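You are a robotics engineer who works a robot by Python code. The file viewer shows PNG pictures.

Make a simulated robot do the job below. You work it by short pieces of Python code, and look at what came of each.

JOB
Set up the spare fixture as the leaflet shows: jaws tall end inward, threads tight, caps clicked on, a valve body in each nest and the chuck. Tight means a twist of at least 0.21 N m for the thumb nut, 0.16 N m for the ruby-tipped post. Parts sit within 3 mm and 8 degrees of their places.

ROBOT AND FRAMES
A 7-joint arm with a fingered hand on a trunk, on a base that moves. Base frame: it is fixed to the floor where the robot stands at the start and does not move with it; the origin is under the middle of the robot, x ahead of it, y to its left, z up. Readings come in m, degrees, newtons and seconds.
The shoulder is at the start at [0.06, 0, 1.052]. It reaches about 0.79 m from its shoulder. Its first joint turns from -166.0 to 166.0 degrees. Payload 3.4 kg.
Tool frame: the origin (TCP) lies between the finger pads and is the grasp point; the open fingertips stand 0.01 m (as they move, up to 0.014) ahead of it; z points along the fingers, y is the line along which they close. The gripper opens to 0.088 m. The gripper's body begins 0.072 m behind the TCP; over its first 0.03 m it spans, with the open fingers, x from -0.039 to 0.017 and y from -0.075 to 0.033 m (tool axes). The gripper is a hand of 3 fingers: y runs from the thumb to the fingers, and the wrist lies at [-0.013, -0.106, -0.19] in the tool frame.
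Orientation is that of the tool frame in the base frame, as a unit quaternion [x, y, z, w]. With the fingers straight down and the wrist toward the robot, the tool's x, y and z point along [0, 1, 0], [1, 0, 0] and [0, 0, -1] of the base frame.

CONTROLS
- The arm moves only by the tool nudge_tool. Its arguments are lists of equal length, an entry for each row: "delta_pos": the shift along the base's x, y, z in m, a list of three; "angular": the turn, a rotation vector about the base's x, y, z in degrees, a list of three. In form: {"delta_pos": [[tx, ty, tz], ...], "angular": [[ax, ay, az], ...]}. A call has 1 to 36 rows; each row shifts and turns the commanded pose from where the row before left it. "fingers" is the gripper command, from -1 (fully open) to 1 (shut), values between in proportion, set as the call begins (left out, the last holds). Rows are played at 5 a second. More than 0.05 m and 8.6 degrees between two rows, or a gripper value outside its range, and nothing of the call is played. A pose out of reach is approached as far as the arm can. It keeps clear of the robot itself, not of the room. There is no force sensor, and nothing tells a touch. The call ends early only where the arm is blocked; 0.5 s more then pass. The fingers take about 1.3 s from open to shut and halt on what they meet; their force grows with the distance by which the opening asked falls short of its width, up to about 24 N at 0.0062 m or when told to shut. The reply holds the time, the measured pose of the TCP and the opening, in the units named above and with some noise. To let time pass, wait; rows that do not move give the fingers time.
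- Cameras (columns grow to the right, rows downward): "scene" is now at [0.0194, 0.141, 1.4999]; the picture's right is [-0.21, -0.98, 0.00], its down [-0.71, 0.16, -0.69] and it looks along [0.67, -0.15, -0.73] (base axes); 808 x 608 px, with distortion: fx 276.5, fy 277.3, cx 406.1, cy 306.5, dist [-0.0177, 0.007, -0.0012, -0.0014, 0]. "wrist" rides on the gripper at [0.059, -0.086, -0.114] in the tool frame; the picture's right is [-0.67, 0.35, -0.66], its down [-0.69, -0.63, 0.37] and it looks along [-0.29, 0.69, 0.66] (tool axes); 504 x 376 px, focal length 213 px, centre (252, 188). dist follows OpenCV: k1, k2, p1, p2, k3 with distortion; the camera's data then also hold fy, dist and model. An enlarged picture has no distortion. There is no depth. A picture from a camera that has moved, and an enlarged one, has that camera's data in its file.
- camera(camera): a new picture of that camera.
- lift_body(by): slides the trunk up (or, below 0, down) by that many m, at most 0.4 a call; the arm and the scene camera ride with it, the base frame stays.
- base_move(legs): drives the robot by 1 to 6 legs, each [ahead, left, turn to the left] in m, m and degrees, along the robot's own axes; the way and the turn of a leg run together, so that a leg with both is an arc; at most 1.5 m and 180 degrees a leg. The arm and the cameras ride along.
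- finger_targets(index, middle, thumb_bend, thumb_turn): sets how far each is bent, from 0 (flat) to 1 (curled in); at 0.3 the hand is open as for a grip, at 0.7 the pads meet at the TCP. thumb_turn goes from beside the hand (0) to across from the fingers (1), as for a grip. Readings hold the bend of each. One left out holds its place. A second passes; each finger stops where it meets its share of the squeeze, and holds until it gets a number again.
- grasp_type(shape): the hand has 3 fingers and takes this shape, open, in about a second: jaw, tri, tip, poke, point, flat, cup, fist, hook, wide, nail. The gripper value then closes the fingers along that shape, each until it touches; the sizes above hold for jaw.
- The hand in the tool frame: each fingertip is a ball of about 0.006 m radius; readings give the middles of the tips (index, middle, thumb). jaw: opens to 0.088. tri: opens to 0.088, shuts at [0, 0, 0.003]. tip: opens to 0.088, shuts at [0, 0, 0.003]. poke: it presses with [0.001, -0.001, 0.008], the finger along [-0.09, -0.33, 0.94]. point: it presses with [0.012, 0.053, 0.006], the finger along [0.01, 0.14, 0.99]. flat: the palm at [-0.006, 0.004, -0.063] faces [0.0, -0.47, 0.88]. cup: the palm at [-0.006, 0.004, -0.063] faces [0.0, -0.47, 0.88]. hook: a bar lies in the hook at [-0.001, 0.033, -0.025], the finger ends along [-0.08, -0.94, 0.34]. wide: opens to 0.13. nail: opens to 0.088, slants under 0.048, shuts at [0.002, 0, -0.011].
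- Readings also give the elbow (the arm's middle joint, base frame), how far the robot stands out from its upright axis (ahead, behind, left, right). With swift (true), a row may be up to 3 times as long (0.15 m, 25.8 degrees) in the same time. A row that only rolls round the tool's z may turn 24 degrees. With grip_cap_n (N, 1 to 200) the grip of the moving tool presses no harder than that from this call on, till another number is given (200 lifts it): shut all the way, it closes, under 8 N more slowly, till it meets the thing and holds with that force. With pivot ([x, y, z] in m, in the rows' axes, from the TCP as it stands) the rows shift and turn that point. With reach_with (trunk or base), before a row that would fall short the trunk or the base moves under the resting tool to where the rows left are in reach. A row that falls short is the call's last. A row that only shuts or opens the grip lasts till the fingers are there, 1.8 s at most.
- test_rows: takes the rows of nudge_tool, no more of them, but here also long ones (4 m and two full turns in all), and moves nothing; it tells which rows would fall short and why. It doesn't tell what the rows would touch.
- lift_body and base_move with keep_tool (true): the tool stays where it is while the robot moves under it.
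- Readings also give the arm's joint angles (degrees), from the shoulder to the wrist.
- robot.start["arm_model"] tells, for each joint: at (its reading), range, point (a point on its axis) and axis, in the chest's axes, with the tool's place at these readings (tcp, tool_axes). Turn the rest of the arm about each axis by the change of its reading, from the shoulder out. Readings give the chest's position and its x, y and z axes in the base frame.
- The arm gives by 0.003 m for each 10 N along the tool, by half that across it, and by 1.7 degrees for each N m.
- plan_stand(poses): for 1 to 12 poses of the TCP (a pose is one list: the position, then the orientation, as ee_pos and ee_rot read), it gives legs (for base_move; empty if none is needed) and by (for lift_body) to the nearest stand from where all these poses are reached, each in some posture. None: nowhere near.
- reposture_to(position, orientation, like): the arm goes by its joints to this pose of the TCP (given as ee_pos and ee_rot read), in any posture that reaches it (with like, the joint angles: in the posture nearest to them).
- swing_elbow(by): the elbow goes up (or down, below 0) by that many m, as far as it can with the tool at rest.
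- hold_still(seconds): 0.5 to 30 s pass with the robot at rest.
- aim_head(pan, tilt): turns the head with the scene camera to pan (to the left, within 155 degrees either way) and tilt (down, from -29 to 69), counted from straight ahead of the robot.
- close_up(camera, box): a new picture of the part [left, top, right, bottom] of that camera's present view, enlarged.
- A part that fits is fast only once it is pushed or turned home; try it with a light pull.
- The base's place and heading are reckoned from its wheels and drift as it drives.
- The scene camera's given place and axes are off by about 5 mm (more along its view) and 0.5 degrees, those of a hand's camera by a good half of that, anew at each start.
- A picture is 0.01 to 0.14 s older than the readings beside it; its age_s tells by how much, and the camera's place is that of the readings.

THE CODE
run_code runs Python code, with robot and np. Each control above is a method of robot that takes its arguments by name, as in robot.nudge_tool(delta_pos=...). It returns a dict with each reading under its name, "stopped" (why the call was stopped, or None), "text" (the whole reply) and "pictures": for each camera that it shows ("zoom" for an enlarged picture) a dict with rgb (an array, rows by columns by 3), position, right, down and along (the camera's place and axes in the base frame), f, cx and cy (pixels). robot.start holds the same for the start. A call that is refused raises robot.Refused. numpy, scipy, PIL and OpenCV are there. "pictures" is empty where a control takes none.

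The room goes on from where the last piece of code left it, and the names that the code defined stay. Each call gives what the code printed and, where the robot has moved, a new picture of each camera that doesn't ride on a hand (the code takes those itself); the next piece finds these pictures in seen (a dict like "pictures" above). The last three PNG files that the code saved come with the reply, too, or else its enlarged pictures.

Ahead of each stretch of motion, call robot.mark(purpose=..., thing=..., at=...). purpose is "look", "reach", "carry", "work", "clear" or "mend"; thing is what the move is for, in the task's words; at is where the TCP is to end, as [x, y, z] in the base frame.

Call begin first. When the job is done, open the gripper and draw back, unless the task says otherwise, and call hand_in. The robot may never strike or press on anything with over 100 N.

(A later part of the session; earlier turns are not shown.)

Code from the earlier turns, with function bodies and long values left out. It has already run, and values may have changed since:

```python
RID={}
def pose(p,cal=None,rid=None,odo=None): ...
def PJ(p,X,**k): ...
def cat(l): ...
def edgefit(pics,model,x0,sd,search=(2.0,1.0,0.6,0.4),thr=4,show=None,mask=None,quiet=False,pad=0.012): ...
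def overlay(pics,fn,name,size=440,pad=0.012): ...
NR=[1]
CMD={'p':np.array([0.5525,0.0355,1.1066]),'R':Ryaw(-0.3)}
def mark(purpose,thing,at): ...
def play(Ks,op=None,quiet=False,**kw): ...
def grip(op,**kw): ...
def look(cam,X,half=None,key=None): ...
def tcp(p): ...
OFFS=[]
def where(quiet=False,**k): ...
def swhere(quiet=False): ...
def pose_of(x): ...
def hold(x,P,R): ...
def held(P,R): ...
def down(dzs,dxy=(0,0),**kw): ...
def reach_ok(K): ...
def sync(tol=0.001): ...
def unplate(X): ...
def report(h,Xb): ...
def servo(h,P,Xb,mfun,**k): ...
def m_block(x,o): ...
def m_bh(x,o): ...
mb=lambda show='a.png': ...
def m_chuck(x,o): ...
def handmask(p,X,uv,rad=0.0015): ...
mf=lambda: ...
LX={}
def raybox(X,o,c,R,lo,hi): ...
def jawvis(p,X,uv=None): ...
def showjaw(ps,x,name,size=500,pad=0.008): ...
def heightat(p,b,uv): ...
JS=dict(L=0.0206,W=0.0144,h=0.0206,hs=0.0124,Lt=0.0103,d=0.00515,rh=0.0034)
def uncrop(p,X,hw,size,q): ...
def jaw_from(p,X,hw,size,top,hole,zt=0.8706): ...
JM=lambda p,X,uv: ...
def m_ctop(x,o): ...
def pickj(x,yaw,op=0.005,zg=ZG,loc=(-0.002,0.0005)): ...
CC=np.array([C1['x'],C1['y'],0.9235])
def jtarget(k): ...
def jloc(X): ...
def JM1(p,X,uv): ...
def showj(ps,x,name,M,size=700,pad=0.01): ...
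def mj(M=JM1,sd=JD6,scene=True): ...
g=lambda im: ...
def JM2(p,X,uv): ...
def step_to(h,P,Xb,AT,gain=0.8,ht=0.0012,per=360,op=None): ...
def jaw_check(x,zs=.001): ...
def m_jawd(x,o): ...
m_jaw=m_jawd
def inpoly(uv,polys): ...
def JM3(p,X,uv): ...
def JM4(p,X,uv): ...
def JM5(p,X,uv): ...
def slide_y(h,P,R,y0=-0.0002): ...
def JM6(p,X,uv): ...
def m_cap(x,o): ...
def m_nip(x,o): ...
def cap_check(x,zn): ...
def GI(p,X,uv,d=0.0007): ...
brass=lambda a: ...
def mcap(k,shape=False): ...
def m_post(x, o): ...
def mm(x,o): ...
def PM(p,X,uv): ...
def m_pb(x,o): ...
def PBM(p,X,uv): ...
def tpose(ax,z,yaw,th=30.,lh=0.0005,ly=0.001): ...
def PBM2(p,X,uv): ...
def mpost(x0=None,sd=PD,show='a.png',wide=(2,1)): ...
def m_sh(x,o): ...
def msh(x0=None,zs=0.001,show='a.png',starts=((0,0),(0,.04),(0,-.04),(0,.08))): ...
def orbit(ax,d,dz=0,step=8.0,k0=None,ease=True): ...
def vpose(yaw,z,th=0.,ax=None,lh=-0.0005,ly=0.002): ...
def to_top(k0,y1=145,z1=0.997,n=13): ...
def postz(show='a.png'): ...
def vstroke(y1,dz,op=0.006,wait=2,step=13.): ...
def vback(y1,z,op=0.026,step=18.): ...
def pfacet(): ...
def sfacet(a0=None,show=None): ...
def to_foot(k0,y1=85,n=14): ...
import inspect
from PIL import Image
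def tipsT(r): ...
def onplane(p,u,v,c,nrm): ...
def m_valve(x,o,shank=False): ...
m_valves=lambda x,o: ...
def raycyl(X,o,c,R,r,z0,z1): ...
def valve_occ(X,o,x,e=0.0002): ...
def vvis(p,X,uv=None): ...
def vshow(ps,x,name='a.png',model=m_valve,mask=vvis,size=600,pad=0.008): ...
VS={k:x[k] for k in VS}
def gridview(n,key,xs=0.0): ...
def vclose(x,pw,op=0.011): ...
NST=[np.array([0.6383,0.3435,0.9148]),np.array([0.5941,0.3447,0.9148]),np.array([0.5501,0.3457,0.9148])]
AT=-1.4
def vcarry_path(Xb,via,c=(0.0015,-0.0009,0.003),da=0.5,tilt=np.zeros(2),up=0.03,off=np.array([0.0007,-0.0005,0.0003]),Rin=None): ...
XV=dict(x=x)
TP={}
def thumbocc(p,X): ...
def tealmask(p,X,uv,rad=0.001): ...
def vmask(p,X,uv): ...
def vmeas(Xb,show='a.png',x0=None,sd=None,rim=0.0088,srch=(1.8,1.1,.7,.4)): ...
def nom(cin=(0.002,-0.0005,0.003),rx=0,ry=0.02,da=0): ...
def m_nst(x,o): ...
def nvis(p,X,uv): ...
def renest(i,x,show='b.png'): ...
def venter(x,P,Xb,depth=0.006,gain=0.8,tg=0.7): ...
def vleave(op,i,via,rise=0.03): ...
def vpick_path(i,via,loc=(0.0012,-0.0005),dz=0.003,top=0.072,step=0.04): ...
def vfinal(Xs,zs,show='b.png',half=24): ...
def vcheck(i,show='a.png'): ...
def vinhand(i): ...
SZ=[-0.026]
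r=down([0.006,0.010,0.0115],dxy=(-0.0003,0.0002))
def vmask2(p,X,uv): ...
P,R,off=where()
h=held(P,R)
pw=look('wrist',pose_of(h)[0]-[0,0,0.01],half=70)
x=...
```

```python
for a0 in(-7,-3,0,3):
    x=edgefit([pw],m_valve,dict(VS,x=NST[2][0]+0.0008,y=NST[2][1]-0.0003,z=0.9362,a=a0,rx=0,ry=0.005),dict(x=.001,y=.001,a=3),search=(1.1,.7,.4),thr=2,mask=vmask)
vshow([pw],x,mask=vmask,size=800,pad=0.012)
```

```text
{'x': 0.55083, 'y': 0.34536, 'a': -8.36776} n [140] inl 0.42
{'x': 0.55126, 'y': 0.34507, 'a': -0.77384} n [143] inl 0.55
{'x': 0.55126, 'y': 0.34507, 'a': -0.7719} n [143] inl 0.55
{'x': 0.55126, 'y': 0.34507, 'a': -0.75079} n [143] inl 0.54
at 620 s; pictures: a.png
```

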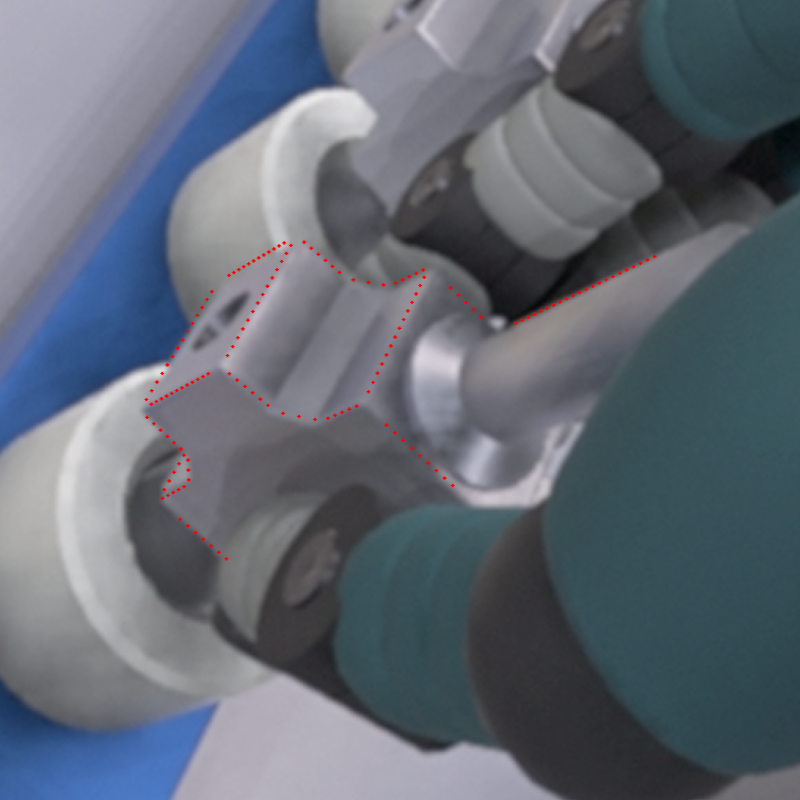

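```python
K,tg=vleave(0.026,3,[(0.56,0.275,1.012),(0.665,0.18,1.012),(0.722,-0.03,1.0)]); print(np.round(K,4))
if reach_ok(K):
    mark('reach','valve body',tg); r=play(K); sync(); x,pw=vcheck(3); print(r['fingertips'])
def vfinal(Xs,zs,show='b.png',half=24):
    swhere(True); out=[]; tl=[]
    for X,z in zip(Xs,zs):
        ps=look('scene',[X[0],X[1],z+0.014],half=half)
        xs=edgefit([ps],m_valve,dict(VS,x=X[0],y=X[1],z=z,a=AT,rx=0,ry=0),dict(y=.0005,z=.002,a=5,rx=.03,ry=.03),search=(1.8,1.1,.7,.4),thr=2,mask=vvis); out.append(xs)
        vshow([ps],xs,show,size=600,pad=0.02); tl.append(np.array(Image.open(show)))
    Image.fromarray(np.hstack(tl)).save(show); return out
o_=vfinal(NST,[0.9362]*3)
```

```text
[[  0.5496   0.3428   0.9458  -1.6      0.1189  -2.178 ]
 [  0.5496   0.3402   0.9654  -1.6      0.1189  -2.178 ]
 [  0.5519   0.3228   0.9986  -2.262    0.0929  -1.7013]
 [  0.5601   0.2859   1.009   -4.0465   0.0253  -0.4632]
 [  0.5829   0.2543   1.012   -5.2837   0.       0.    ]
 [  0.6122   0.2278   1.012   -6.127    0.       0.    ]
 [  0.6414   0.2013   1.012   -6.9703   0.       0.    ]
 [  0.6655   0.1703   1.0113  -7.7439   0.       0.    ]
 [  0.6778   0.133    1.0093  -8.3268   0.       0.    ]
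 [  0.6881   0.0949   1.0071  -8.8747   0.       0.    ]
 [  0.6984   0.0569   1.005   -9.4227   0.       0.    ]
 [  0.7087   0.0188   1.0028  -9.9706   0.       0.    ]
 [  0.7185  -0.0193   1.0003 -10.5097   0.       0.    ]
 [  0.7241  -0.0581   0.9956 -10.9797   0.       0.    ]
 [  0.727   -0.097    0.9896 -11.4041   0.       0.    ]
 [  0.7298  -0.1359   0.9835 -11.828    0.       0.    ]
 [  0.7327  -0.1748   0.9775 -12.252    0.       0.    ]
 [  0.7349  -0.2122   0.9663 -12.7931   0.       0.    ]
 [  0.733   -0.2269   0.9308 -13.6533   0.       0.    ]
 [  0.7329  -0.2275   0.9111 -13.6983   0.       0.    ]
 [  0.7329  -0.2275   0.9021 -13.6983   0.       0.    ]
 [  0.7329  -0.2275   0.8991 -13.6983   0.       0.    ]]
#293 t=625.9 P [ 0.7327 -0.2264  0.9006] yaw -13.5 err mm [-0.2  1.1  1.5] deg [ 0.1  -0.4   0.17] op 0.0254 q [ 83  76 101  70 -82  68   3] chest z 0.9305 
synced by [ 0.   1.1 -0.3]
{'x': 0.7342, 'y': -0.22535} n [145] inl 0.54
valve in tool mm [ 1.7  -0.15  2.47] a-yaw -0.2
[[0.0044, 0.0188, 0.0028], [-0.0093, 0.0187, 0.0028], [-0.0004, -0.0179, 0.0024]]
{'y': 0.3428, 'z': 0.9362, 'a': -2.66334, 'rx': -0.00234, 'ry': 0.0074} n [281] inl 0.64
{'y': 0.34458, 'z': 0.93719, 'a': -2.73542, 'rx': -0.00043, 'ry': 0.00454} n [280] inl 0.60
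{'y': 0.34468, 'z': 0.93826, 'a': -2.66811, 'rx': 0.00161, 'ry': -0.00183} n [296] inl 0.62
at 626 s; pictures: scene, a.png, b.png
```

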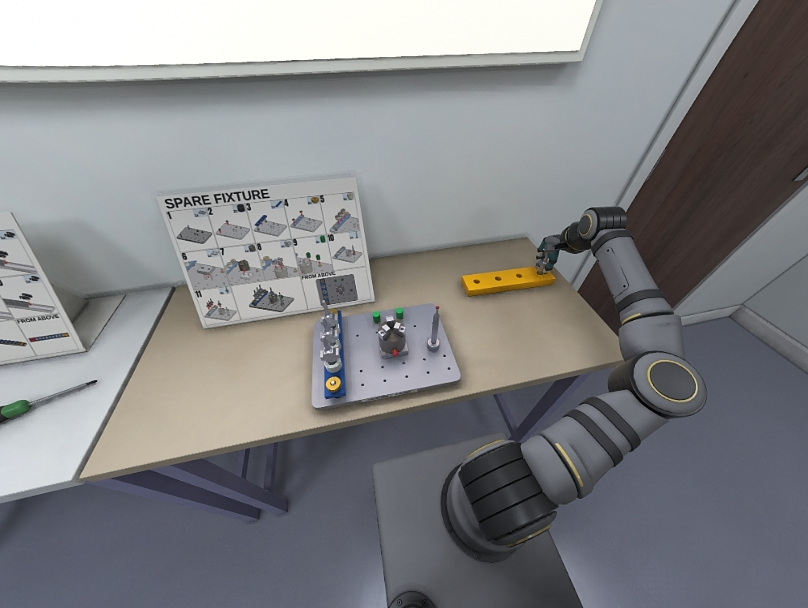

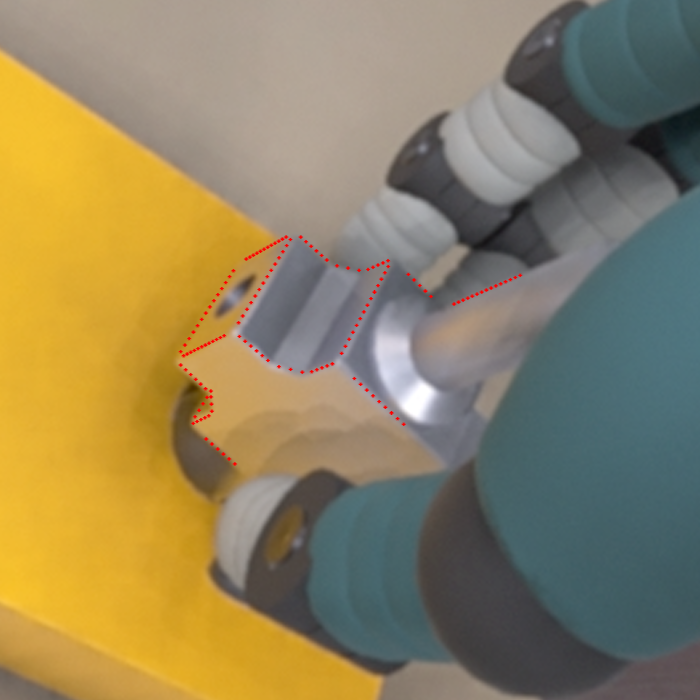

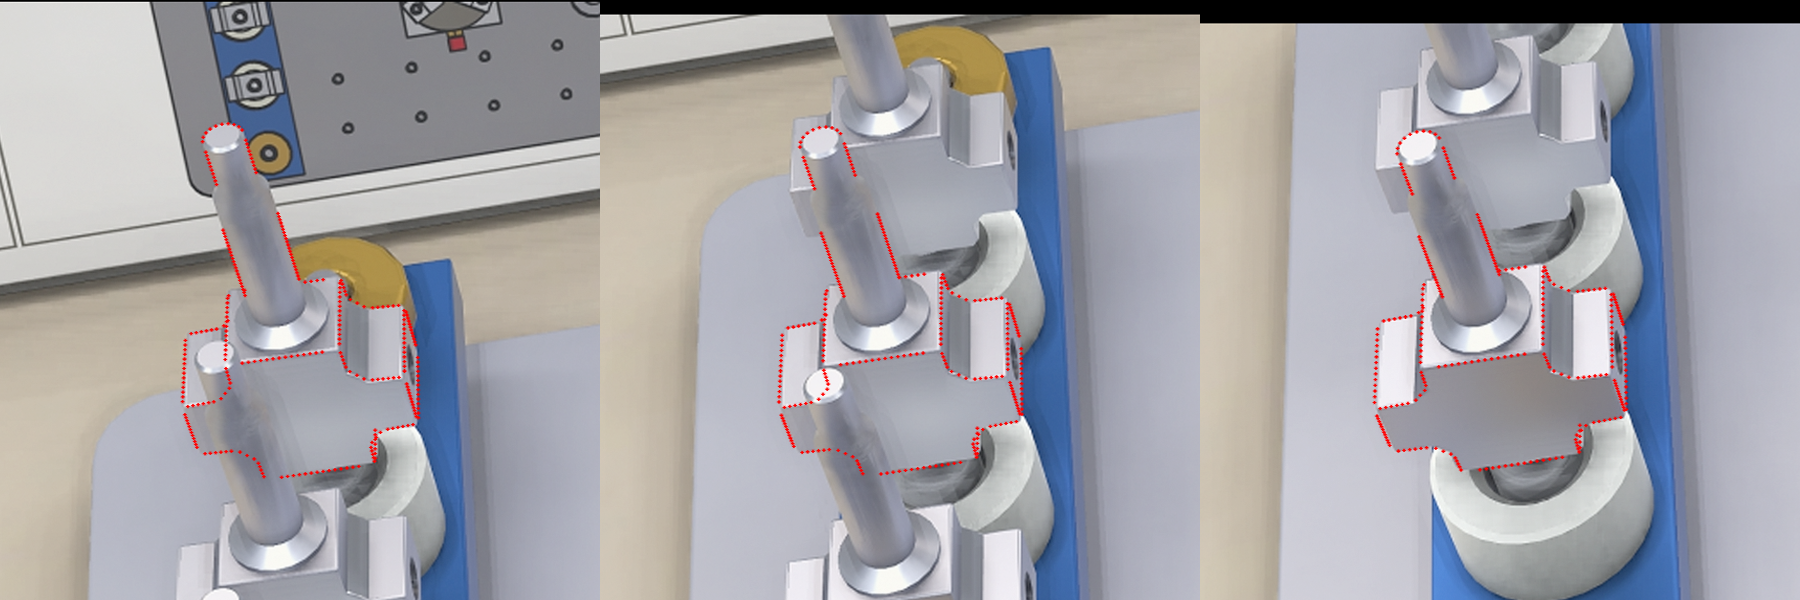

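```python
r=grip(0.011); print(r['fingertips']); x=vinhand(3)
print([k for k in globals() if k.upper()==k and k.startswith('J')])
for k in globals().copy():
    if k.upper()==k and k.startswith('J'): print(k,globals()[k])
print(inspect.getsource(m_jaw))
swhere(True); pc=look('scene',[*CC[:2],0.935],half=20,key='sC%d'%NR[0]); Image.fromarray(g(pc['rgb'])).save('b.png')
```

```text
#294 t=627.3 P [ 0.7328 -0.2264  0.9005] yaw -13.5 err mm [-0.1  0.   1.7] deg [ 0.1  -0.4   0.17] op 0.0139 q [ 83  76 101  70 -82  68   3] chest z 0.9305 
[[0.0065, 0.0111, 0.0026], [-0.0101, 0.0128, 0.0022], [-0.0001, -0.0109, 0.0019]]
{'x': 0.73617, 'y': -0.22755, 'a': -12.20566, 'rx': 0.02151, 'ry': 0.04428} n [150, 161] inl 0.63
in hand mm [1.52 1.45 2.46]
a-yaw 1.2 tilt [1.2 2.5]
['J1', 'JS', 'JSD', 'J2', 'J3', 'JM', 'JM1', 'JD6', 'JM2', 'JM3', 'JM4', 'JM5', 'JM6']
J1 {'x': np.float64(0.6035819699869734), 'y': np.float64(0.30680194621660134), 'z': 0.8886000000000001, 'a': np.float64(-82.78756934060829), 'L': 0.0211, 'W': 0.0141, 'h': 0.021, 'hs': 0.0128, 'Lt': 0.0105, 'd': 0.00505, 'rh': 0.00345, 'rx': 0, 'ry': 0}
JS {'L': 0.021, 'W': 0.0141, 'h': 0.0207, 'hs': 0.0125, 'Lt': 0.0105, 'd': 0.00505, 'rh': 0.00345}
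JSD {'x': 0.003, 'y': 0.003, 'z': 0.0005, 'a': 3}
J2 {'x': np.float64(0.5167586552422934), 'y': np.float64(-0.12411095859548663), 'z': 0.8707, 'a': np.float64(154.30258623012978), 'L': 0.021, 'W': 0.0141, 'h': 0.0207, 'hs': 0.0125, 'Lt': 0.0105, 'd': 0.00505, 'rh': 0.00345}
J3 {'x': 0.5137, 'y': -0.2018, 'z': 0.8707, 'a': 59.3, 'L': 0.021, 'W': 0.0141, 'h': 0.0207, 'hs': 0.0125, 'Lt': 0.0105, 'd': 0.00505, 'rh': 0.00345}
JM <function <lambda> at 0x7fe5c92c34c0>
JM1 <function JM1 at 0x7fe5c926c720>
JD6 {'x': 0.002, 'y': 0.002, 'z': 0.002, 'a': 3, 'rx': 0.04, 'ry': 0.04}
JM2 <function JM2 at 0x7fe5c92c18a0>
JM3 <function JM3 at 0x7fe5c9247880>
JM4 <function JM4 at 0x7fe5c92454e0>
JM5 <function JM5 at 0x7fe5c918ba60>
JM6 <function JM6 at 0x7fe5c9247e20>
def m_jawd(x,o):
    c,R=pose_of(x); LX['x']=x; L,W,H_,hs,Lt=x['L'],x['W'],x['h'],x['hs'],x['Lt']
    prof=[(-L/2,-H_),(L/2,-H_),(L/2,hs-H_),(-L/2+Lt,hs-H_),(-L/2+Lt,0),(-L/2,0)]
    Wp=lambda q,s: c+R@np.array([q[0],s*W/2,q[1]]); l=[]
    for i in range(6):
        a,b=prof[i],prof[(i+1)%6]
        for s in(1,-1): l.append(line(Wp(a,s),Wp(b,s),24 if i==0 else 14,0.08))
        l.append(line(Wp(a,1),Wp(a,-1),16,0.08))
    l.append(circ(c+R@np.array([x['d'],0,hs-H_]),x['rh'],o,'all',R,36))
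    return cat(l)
at 627 s; pictures: scene, a.png, b.png
```

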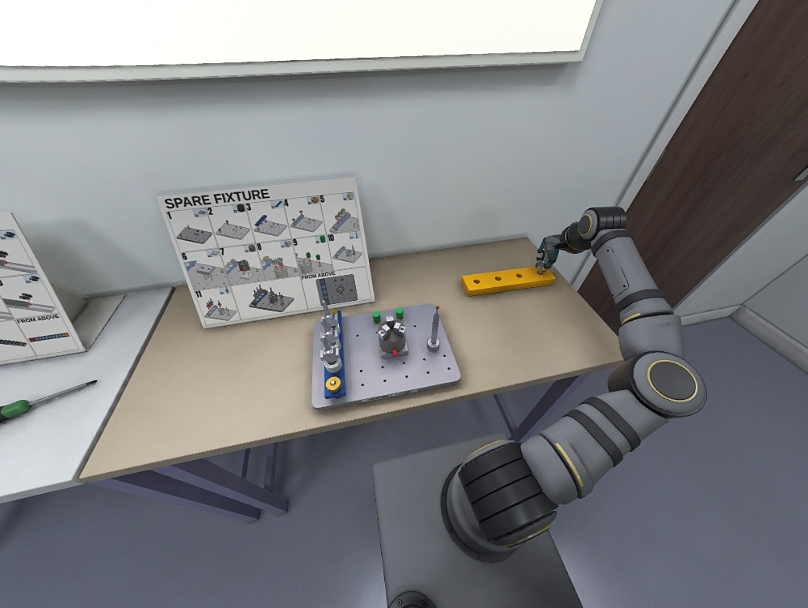

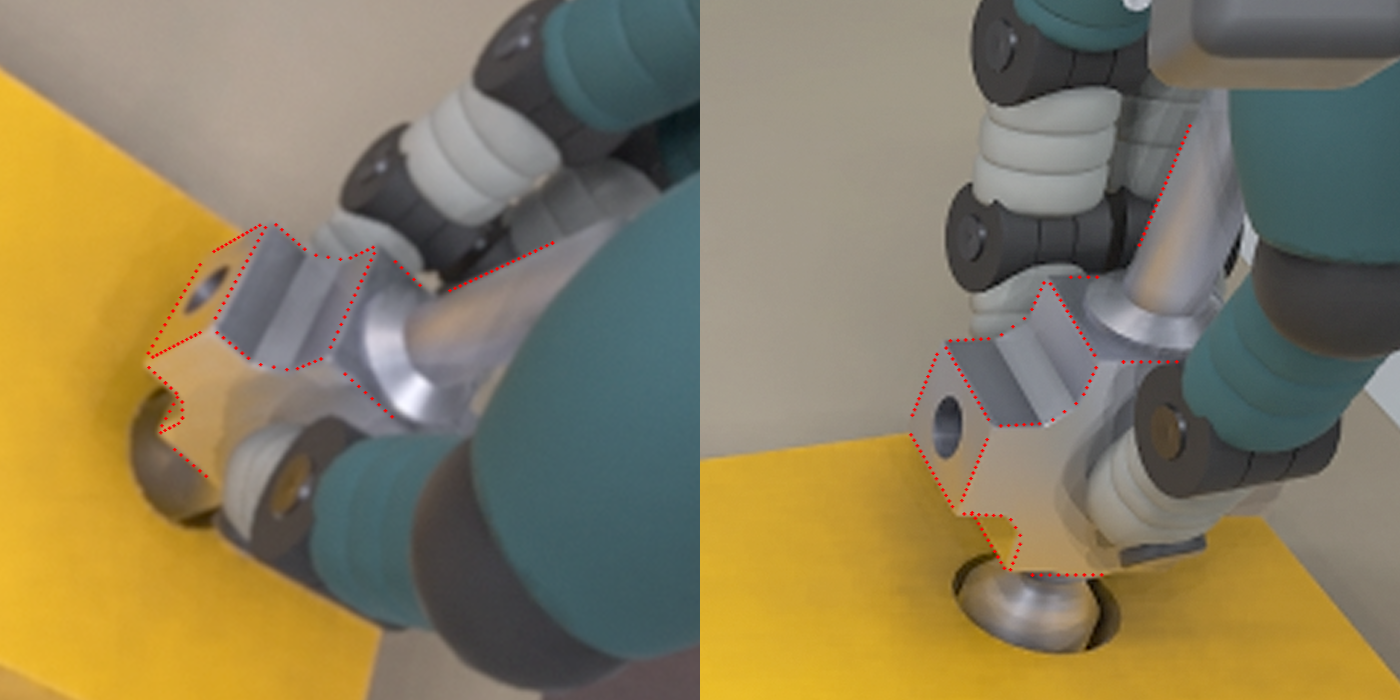

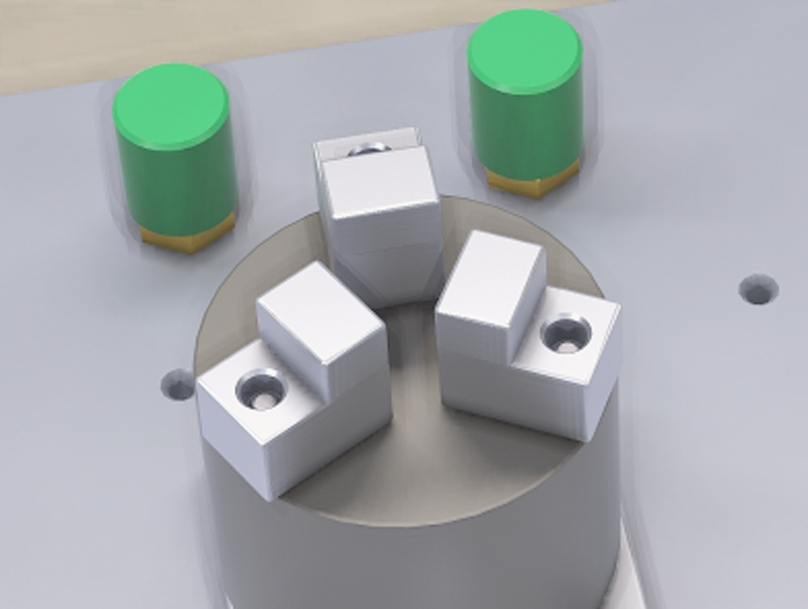

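```python
JX=[]
for a in(-1,119,239):
    c=np.array(CC[:2])+0.0186*np.array([np.cos(np.radians(a)),np.sin(np.radians(a))]); JX.append(dict(JS,x=c[0],y=c[1],z=0.9442,a=a,rx=0,ry=0))
def jocc(X,o,x,e=0.0002):
    c,R=pose_of(x); L,W,H_,hs,Lt=x['L'],x['W'],x['h'],x['hs'],x['Lt']
    return raybox(X,o,c,R,[-L/2+e,-W/2+e,-H_+e],[L/2-e,W/2-e,hs-H_-e])|raybox(X,o,c,R,[-L/2+e,-W/2+e,-H_+e],[-L/2+Lt-e,W/2-e,-e])
for j in range(3):
    mk=lambda p,X,uv: jawvis(p,X)&~np.any([jocc(X,pose(p)[0],JX[q],-0.0005) for q in range(3) if q!=j],axis=0)
    JX[j]=edgefit([pc],m_jaw,JX[j],dict(x=.001,y=.001,a=3),search=(1.2,.7,.4),thr=2,mask=mk)
A_=np.array([[np.cos(np.radians(q['a'])),np.sin(np.radians(q['a'])),1] for q in JX]); b_=np.array([A_[j,0]*q['x']+A_[j,1]*q['y']-q['L']/2 for j,q in enumerate(JX)])
s=np.linalg.solve(A_,b_); print(s); CH=np.array([s[0],s[1],0.9442])
def m_jaws(x,o):
    out=[]
    for q in JX: out.append(m_jaw(dict(q,x=q['x']+x['x'],y=q['y']+x['y'],z=q['z']+x.get('z',0)),o))
    return cat(out)
def jsvis(p,X,uv=None,d=(0,0)):
    o=pose(p)[0]; return ~np.any([jocc(X-np.r_[d,0],o,q,0.0003) for q in JX],axis=0)
vshow([pc],dict(x=0,y=0),'a.png',model=m_jaws,mask=jsvis,size=800)
K,tg=vcarry_path(CH+[0,0,0.005],[(0.72,-0.06,1.01),(0.675,0.13,1.03),(0.62,0.205,1.03)],c=(0.0018,0.0010,0.0023),da=0.0,tilt=np.array([-0.3,-1.8]),off=np.array([0.0,0.0,0.0]),up=0.024)
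K=np.vstack([K[:-1],K[-1]+[0,0,0.005,0,0,0],K[-1]]); print(np.round(K,4)); print(reach_ok(K))
```

```text
{'x': 0.60982, 'y': 0.21988, 'a': 0.00546} n [185] inl 0.64
{'x': 0.58175, 'y': 0.23626, 'a': 118.23773} n [266] inl 0.59
{'x': 0.58204, 'y': 0.20418, 'a': 238.70115} n [266] inl 0.60
[0.5913 0.2203 0.0081]
[[  0.7329  -0.2264   0.9038 -13.6983   0.       0.    ]
 [  0.7329  -0.2264   0.9148 -13.6983   0.       0.    ]
 [  0.7329  -0.2264   0.9345 -13.6983   0.       0.    ]
 [  0.7313  -0.206    0.9646 -13.2669  -0.0105  -0.0631]
 [  0.7284  -0.1686   0.9766 -12.4779  -0.0298  -0.1786]
 [  0.7255  -0.1311   0.9881 -11.6856  -0.0491  -0.2946]
 [  0.7226  -0.0936   0.9997 -10.8933  -0.0684  -0.4105]
 [  0.7181  -0.0557   1.0094 -10.1195  -0.0873  -0.5238]
 [  0.71    -0.0176   1.0145  -9.3999  -0.1049  -0.6291]
 [  0.7009   0.0205   1.0185  -8.6951  -0.122   -0.7323]
 [  0.6919   0.0586   1.0225  -7.9904  -0.1392  -0.8354]
 [  0.6829   0.0967   1.0265  -7.2856  -0.1564  -0.9386]
 [  0.6698   0.1336   1.0295  -6.3576  -0.1791  -1.0744]
 [  0.6482   0.1665   1.03    -4.9614  -0.2131  -1.2787]
 [  0.6243   0.1976   1.0286  -3.3859  -0.2516  -1.5093]
 [  0.5984   0.2148   1.0077  -1.4378  -0.2991  -1.7945]
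 [  0.5901   0.2185   0.9952  -1.4     -0.3     -1.8   ]
 [  0.5901   0.2185   0.9902  -1.4     -0.3     -1.8   ]]
True
at 627 s; pictures: scene, a.png
```

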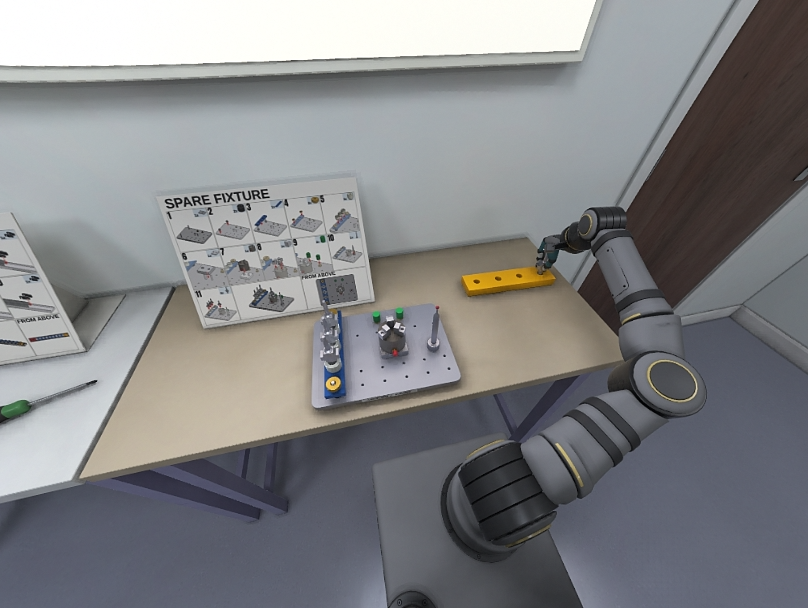

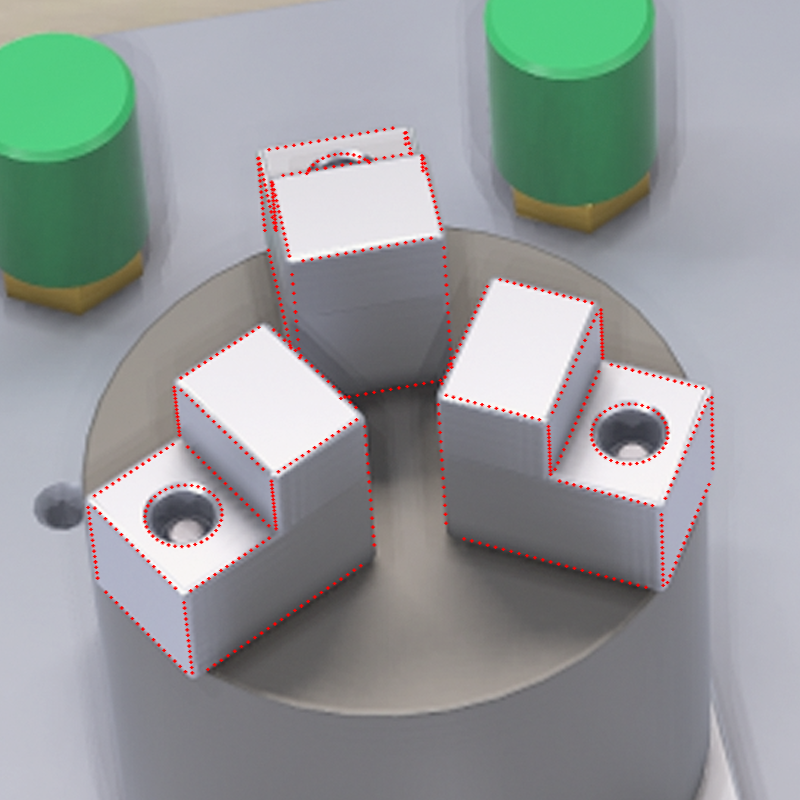

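```python
mark('carry','valve body',tg); r=play(K); sync(); print(r['fingertips'])
def cmeas(x0=None,srch=(2.2,1.5,1.0,.7,.4),scene=True):
    P,R,off=where(True); TP.update(P=P,R=R); swhere(True); h=held(P,R) if x0 is None else x0(P,R); c=pose_of(h)[0]
    pw=look('wrist',c-[0,0,0.016],half=80,key='wV%d'%NR[0]); ps=look('scene',c-[0,0,0.025],half=22,key='sV%d'%NR[0])
    mk=lambda p,X,uv: vmask2(p,X,uv)&jsvis(p,X)
    pp=[pw,ps] if scene else [pw]
    x=edgefit(pp,m_valves,dict(h,h=VS['h']),dict(x=.002,y=.002,z=.002,a=3,rx=.04,ry=.04),search=srch,thr=2,mask=mk)
    XV['x']=x; jm=lambda p,X,uv: jsvis(p,X,d=(JD['x'],JD['y']))&nvis(p,X,uv)
    JD=dict(x=0,y=0); ds=[]
    for p in pp:
        ds.append(edgefit([p],m_jaws,JD,dict(x=.001,y=.001),search=(1.0,.6,.4),thr=2,mask=jm))
    RID[pw['rid']]=RID.get(pw['rid'],np.zeros(6))-np.r_[ds[0]['x'],ds[0]['y'],0,0,0,0]; P,R=tcp(pw); TP.update(P=P,R=R)
    x=edgefit(pp,m_valves,x,dict(x=.002,y=.002,z=.002,a=3,rx=.04,ry=.04),search=(1,.7,.4),thr=2,mask=mk)
    it=iter([pw,ps])
    def fn(o):
        p=next(it); X=m_valves(x,o)[0]; X=X[mk(p,X,PJ(p,X))]; Y=m_jaws(JD,o)[0]; Y=Y[jm(p,Y,PJ(p,Y))]; return np.vstack([X,Y])
    overlay([pw,ps],fn,'a.png',size=850,pad=0.006); TP.update(pw=pw,ps=ps,mk=mk)
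    print('off',np.round(off*1e3,1),'holes',OFFS[-1][5]); e=report(x,CH); hold(x,P,R); return x,P,e
x,P,e=cmeas(nom((0.0018,0.001,0.0023),ry=0.0,da=1))
```

```text
#295 t=631.4 P [0.5893 0.2181 0.9918] yaw -1.7 err mm [-0.9 -0.4  1.6] deg [-0.1  -0.32 -0.29] op 0.0132 q [ 82  50 137 125 -68  80  67] chest z 0.9314 
[[0.005, 0.0131, 0.0029], [-0.0087, 0.0131, 0.0031], [-0.0001, -0.0109, 0.0019]]
{'x': 0.59171, 'y': 0.21862, 'z': 0.98804, 'a': -6.10548, 'rx': -0.01389, 'ry': -0.00536} n [189, 50] inl 0.70
{'x': 0.00017, 'y': 0.00013} n [594] inl 0.51
{'x': -8e-05, 'y': 8e-05} n [633] inl 0.58
{'x': 0.59117, 'y': 0.21872, 'z': 0.98859, 'a': -6.20073, 'rx': -0.01541, 'ry': -0.00811} n [189, 50] inl 0.68
off [ 0.  -1.4  0.9] holes 10
ERR mm [-0.22  2.17 -5.7 ] tilt deg [-0.9 -0.5] a -6.2
in hand mm [1.81 1.03 2.47]
at 631 s; pictures: scene, a.png
```

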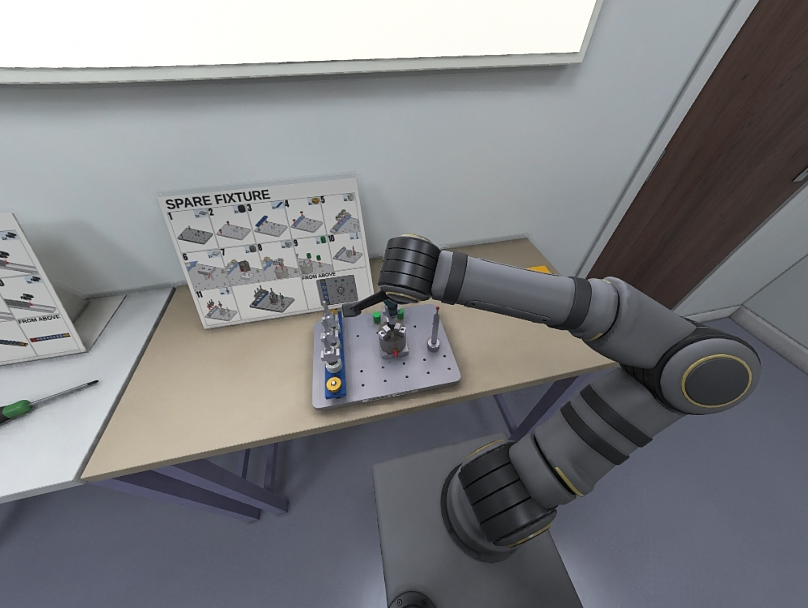

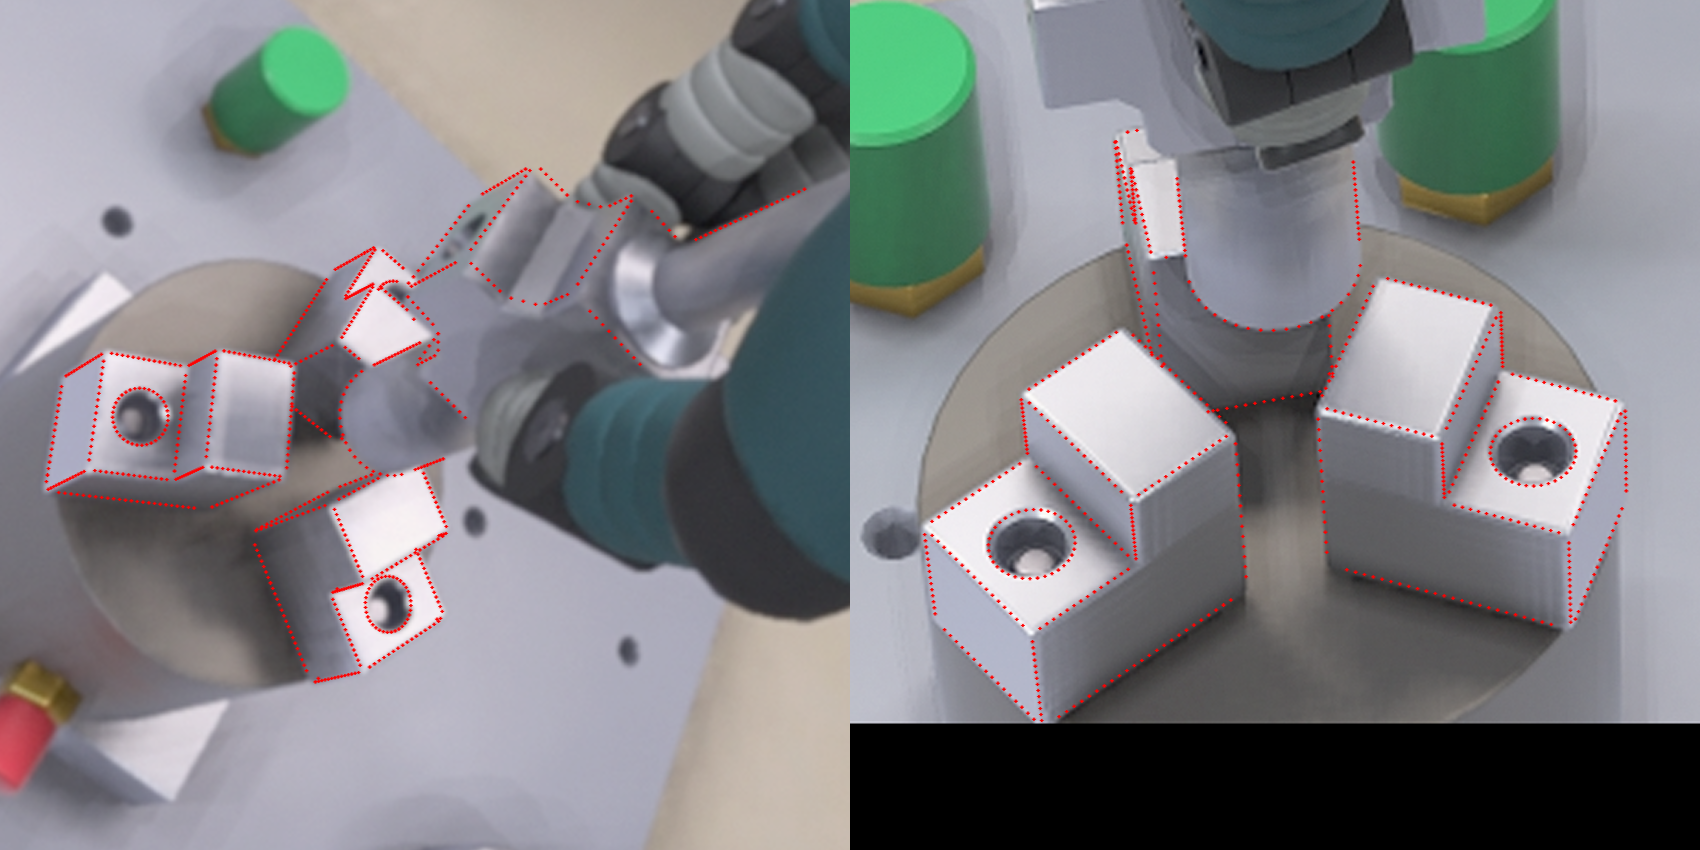

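```python
SZ[0]=0.007; pw,ps=TP['pw'],TP['ps']; ps=look('scene',pose_of(x)[0]-[0,0,0.015],half=22); best=None
for a0 in(-6,-2,2):
    for ry in(-0.01,0.02):
        xx=edgefit([pw,ps],m_valves,dict(x,a=a0,ry=ry,rx=0),dict(x=.002,y=.002,z=.002,a=3,rx=.04,ry=.04),search=(1.5,1,.7,.4),thr=2,mask=TP['mk'])
vshow([pw,ps],xx,model=m_valves,mask=TP['mk'],size=800); e=report(xx,CH)
```

```text
{'x': 0.59148, 'y': 0.21847, 'z': 0.9882, 'a': -1.93775, 'rx': -0.01037, 'ry': -0.00709} n [186, 133] inl 0.58
{'x': 0.59149, 'y': 0.21847, 'z': 0.98819, 'a': -1.94671, 'rx': -0.01035, 'ry': -0.00711} n [185, 133] inl 0.58
{'x': 0.59149, 'y': 0.21847, 'z': 0.98819, 'a': -1.94884, 'rx': -0.01044, 'ry': -0.007} n [185, 133] inl 0.59
{'x': 0.59149, 'y': 0.21847, 'z': 0.98819, 'a': -1.93583, 'rx': -0.01042, 'ry': -0.00695} n [185, 133] inl 0.59
{'x': 0.59149, 'y': 0.21847, 'z': 0.98819, 'a': -1.92621, 'rx': -0.01039, 'ry': -0.00701} n [185, 133] inl 0.58
{'x': 0.59149, 'y': 0.21847, 'z': 0.98819, 'a': -1.91947, 'rx': -0.01034, 'ry': -0.00694} n [184, 133] inl 0.58
ERR mm [-0.5   2.22 -5.3 ] tilt deg [-0.6 -0.4] a -1.9
at 631 s; pictures: a.png
```

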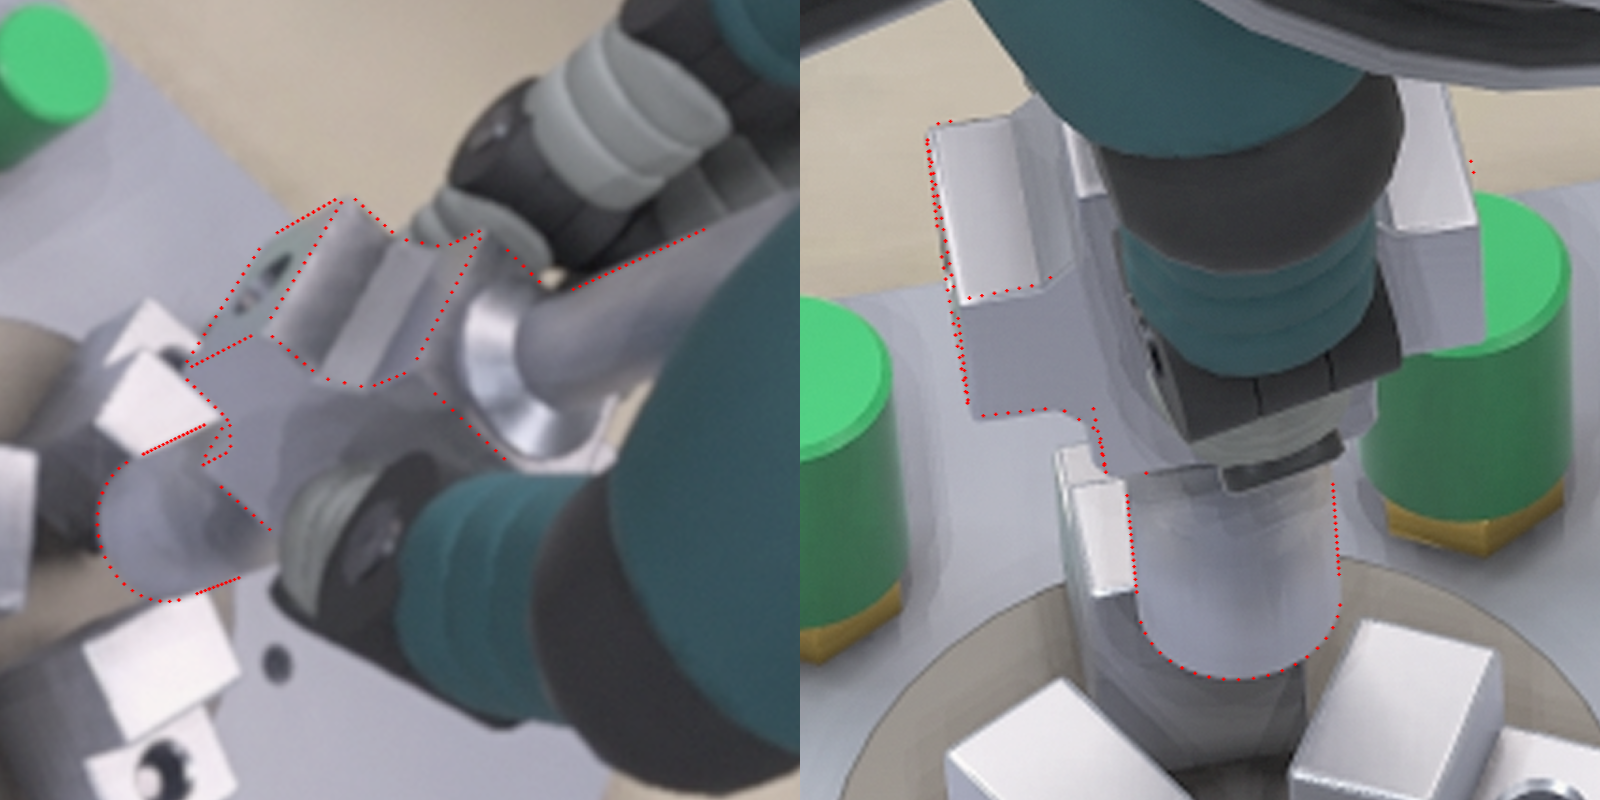

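```python
x=xx; hold(x,TP['P'],TP['R']); p0=CMD['p']
mark('carry','valve body',CH+[0,0,0.0205])
r=play(np.array([np.r_[p0+[-0.0003,0.0017,-0.002],CMD['yaw']+0.5,CMD['tilt']+[0.2,0.1]],np.r_[p0+[-0.0003,0.0017,-0.0036],CMD['yaw']+0.5,CMD['tilt']+[0.2,0.1]]]))
x,P,e=cmeas()
```

```text
in hand mm [1.57 1.35 2.89]
#296 t=632.4 P [0.5899 0.2195 0.9874] yaw -1.1 err mm [ 0.  -0.7  0.8] deg [ 0.18 -0.75 -0.21] op 0.0132 q [ 82  51 137 126 -68  79  68] chest z 0.9314 
{'x': 0.59194, 'y': 0.2201, 'z': 0.98375, 'a': -0.91987, 'rx': -0.0008, 'ry': -0.0106} n [183, 128] inl 0.62
{'x': 2e-05, 'y': 9e-05} n [561] inl 0.52
{'x': -8e-05, 'y': 3e-05} n [603] inl 0.56
{'x': 0.59167, 'y': 0.22012, 'z': 0.98407, 'a': -0.94723, 'rx': -0.00038, 'ry': -0.0119} n [183, 128] inl 0.62
off [ 0.5 -1.6  0.1] holes 11
ERR mm [-0.87  0.19 -1.17] tilt deg [-0.  -0.7] a -0.9
in hand mm [1.6  1.16 2.62]
at 632 s; pictures: scene, a.png
```

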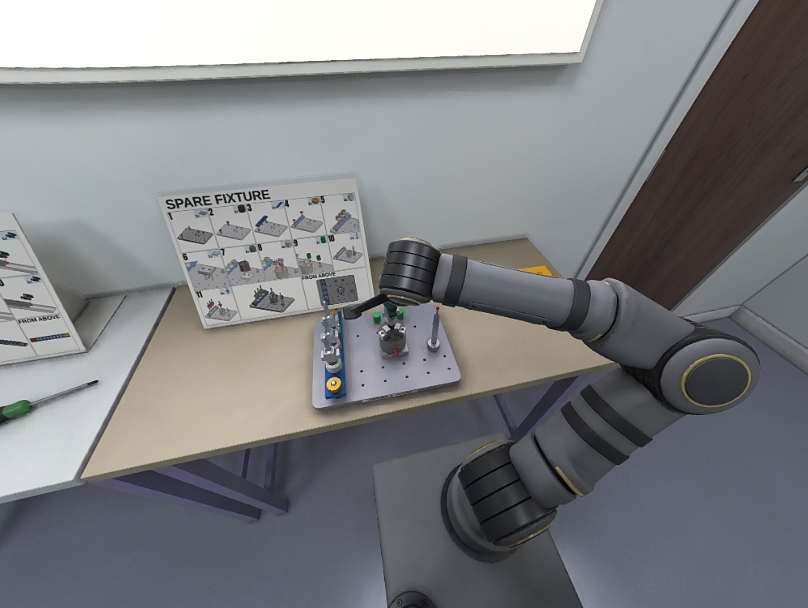

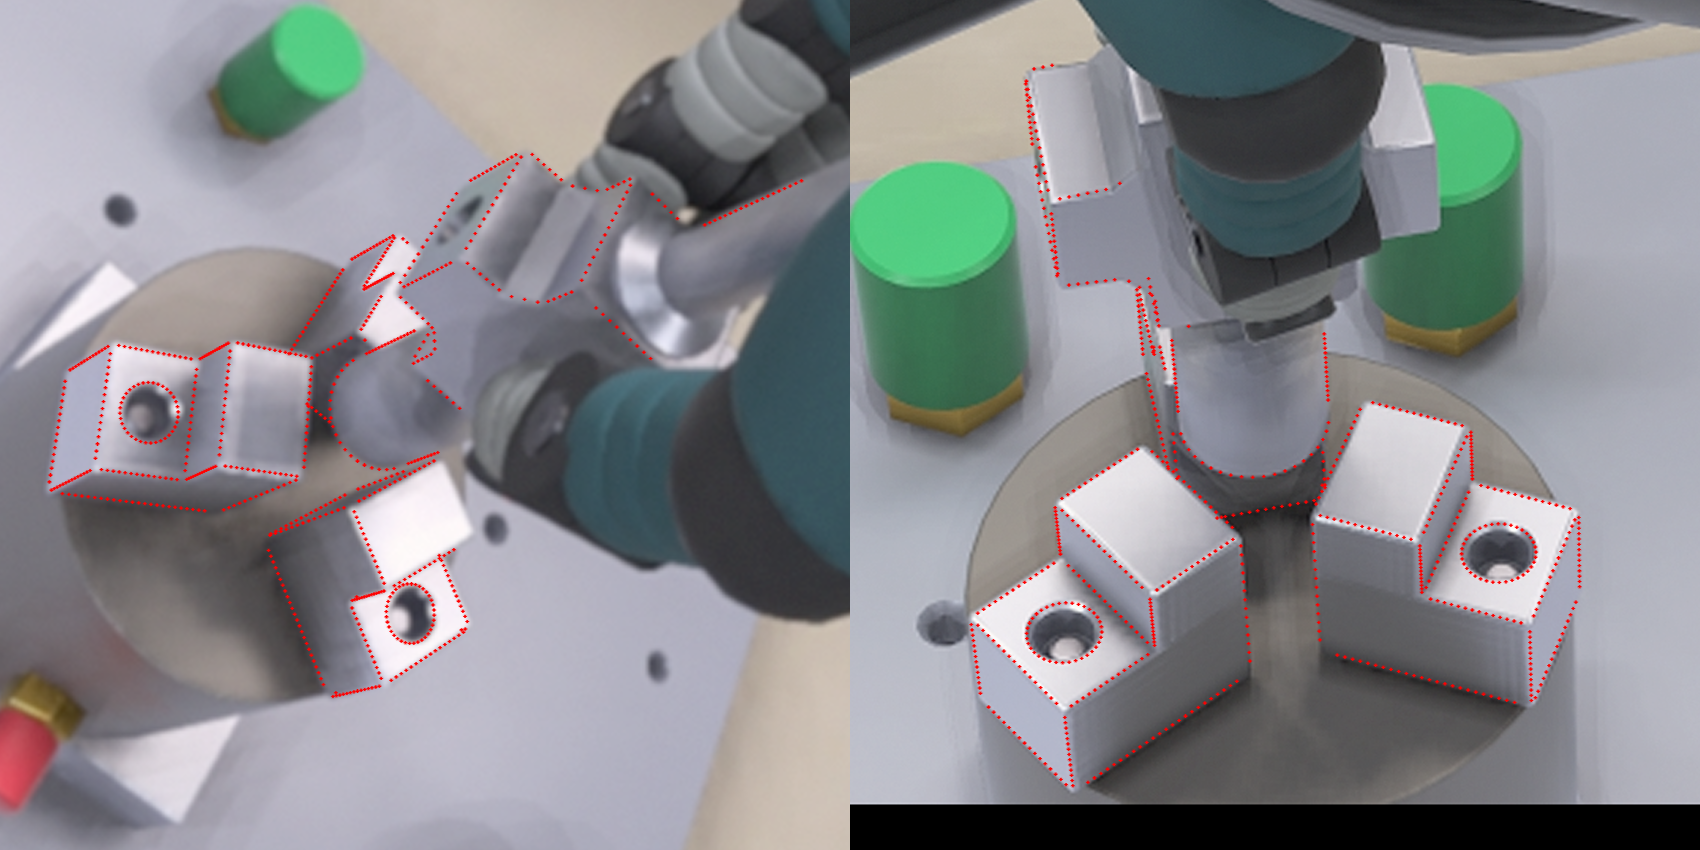

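```python
r=down([0.0005,0.0035,0.007],dxy=(-0.0008,0.0001)); x,P,e=cmeas(); print(r['fingertips'])
```

```text
#297 t=633.3 P [0.5896 0.2188 0.9806] yaw -1.1 err mm [ 0.6 -1.6  1. ] deg [ 0.18 -0.75 -0.21] op 0.0132 q [ 82  51 137 127 -68  78  68] chest z 0.9314 
{'x': 0.59083, 'y': 0.22014, 'z': 0.97611, 'a': -2.38287, 'rx': -0.0011, 'ry': -0.01183} n [169, 119] inl 0.55
{'x': -2e-05, 'y': 6e-05} n [483] inl 0.49
{'x': -0.00012, 'y': 0.00011} n [548] inl 0.55
{'x': 0.59073, 'y': 0.22015, 'z': 0.97627, 'a': -2.15214, 'rx': -0.00103, 'ry': -0.01182} n [169, 119] inl 0.53
off [-0.2 -1.6  0.2] holes 11
ERR mm [0.07 0.19 6.62] tilt deg [-0.1 -0.7] a -2.2
in hand mm [1.54 1.69 3.62]
[[0.005, 0.0131, 0.0029], [-0.0087, 0.0131, 0.0031], [-0.0001, -0.0109, 0.0019]]
at 633 s; pictures: scene, a.png
```

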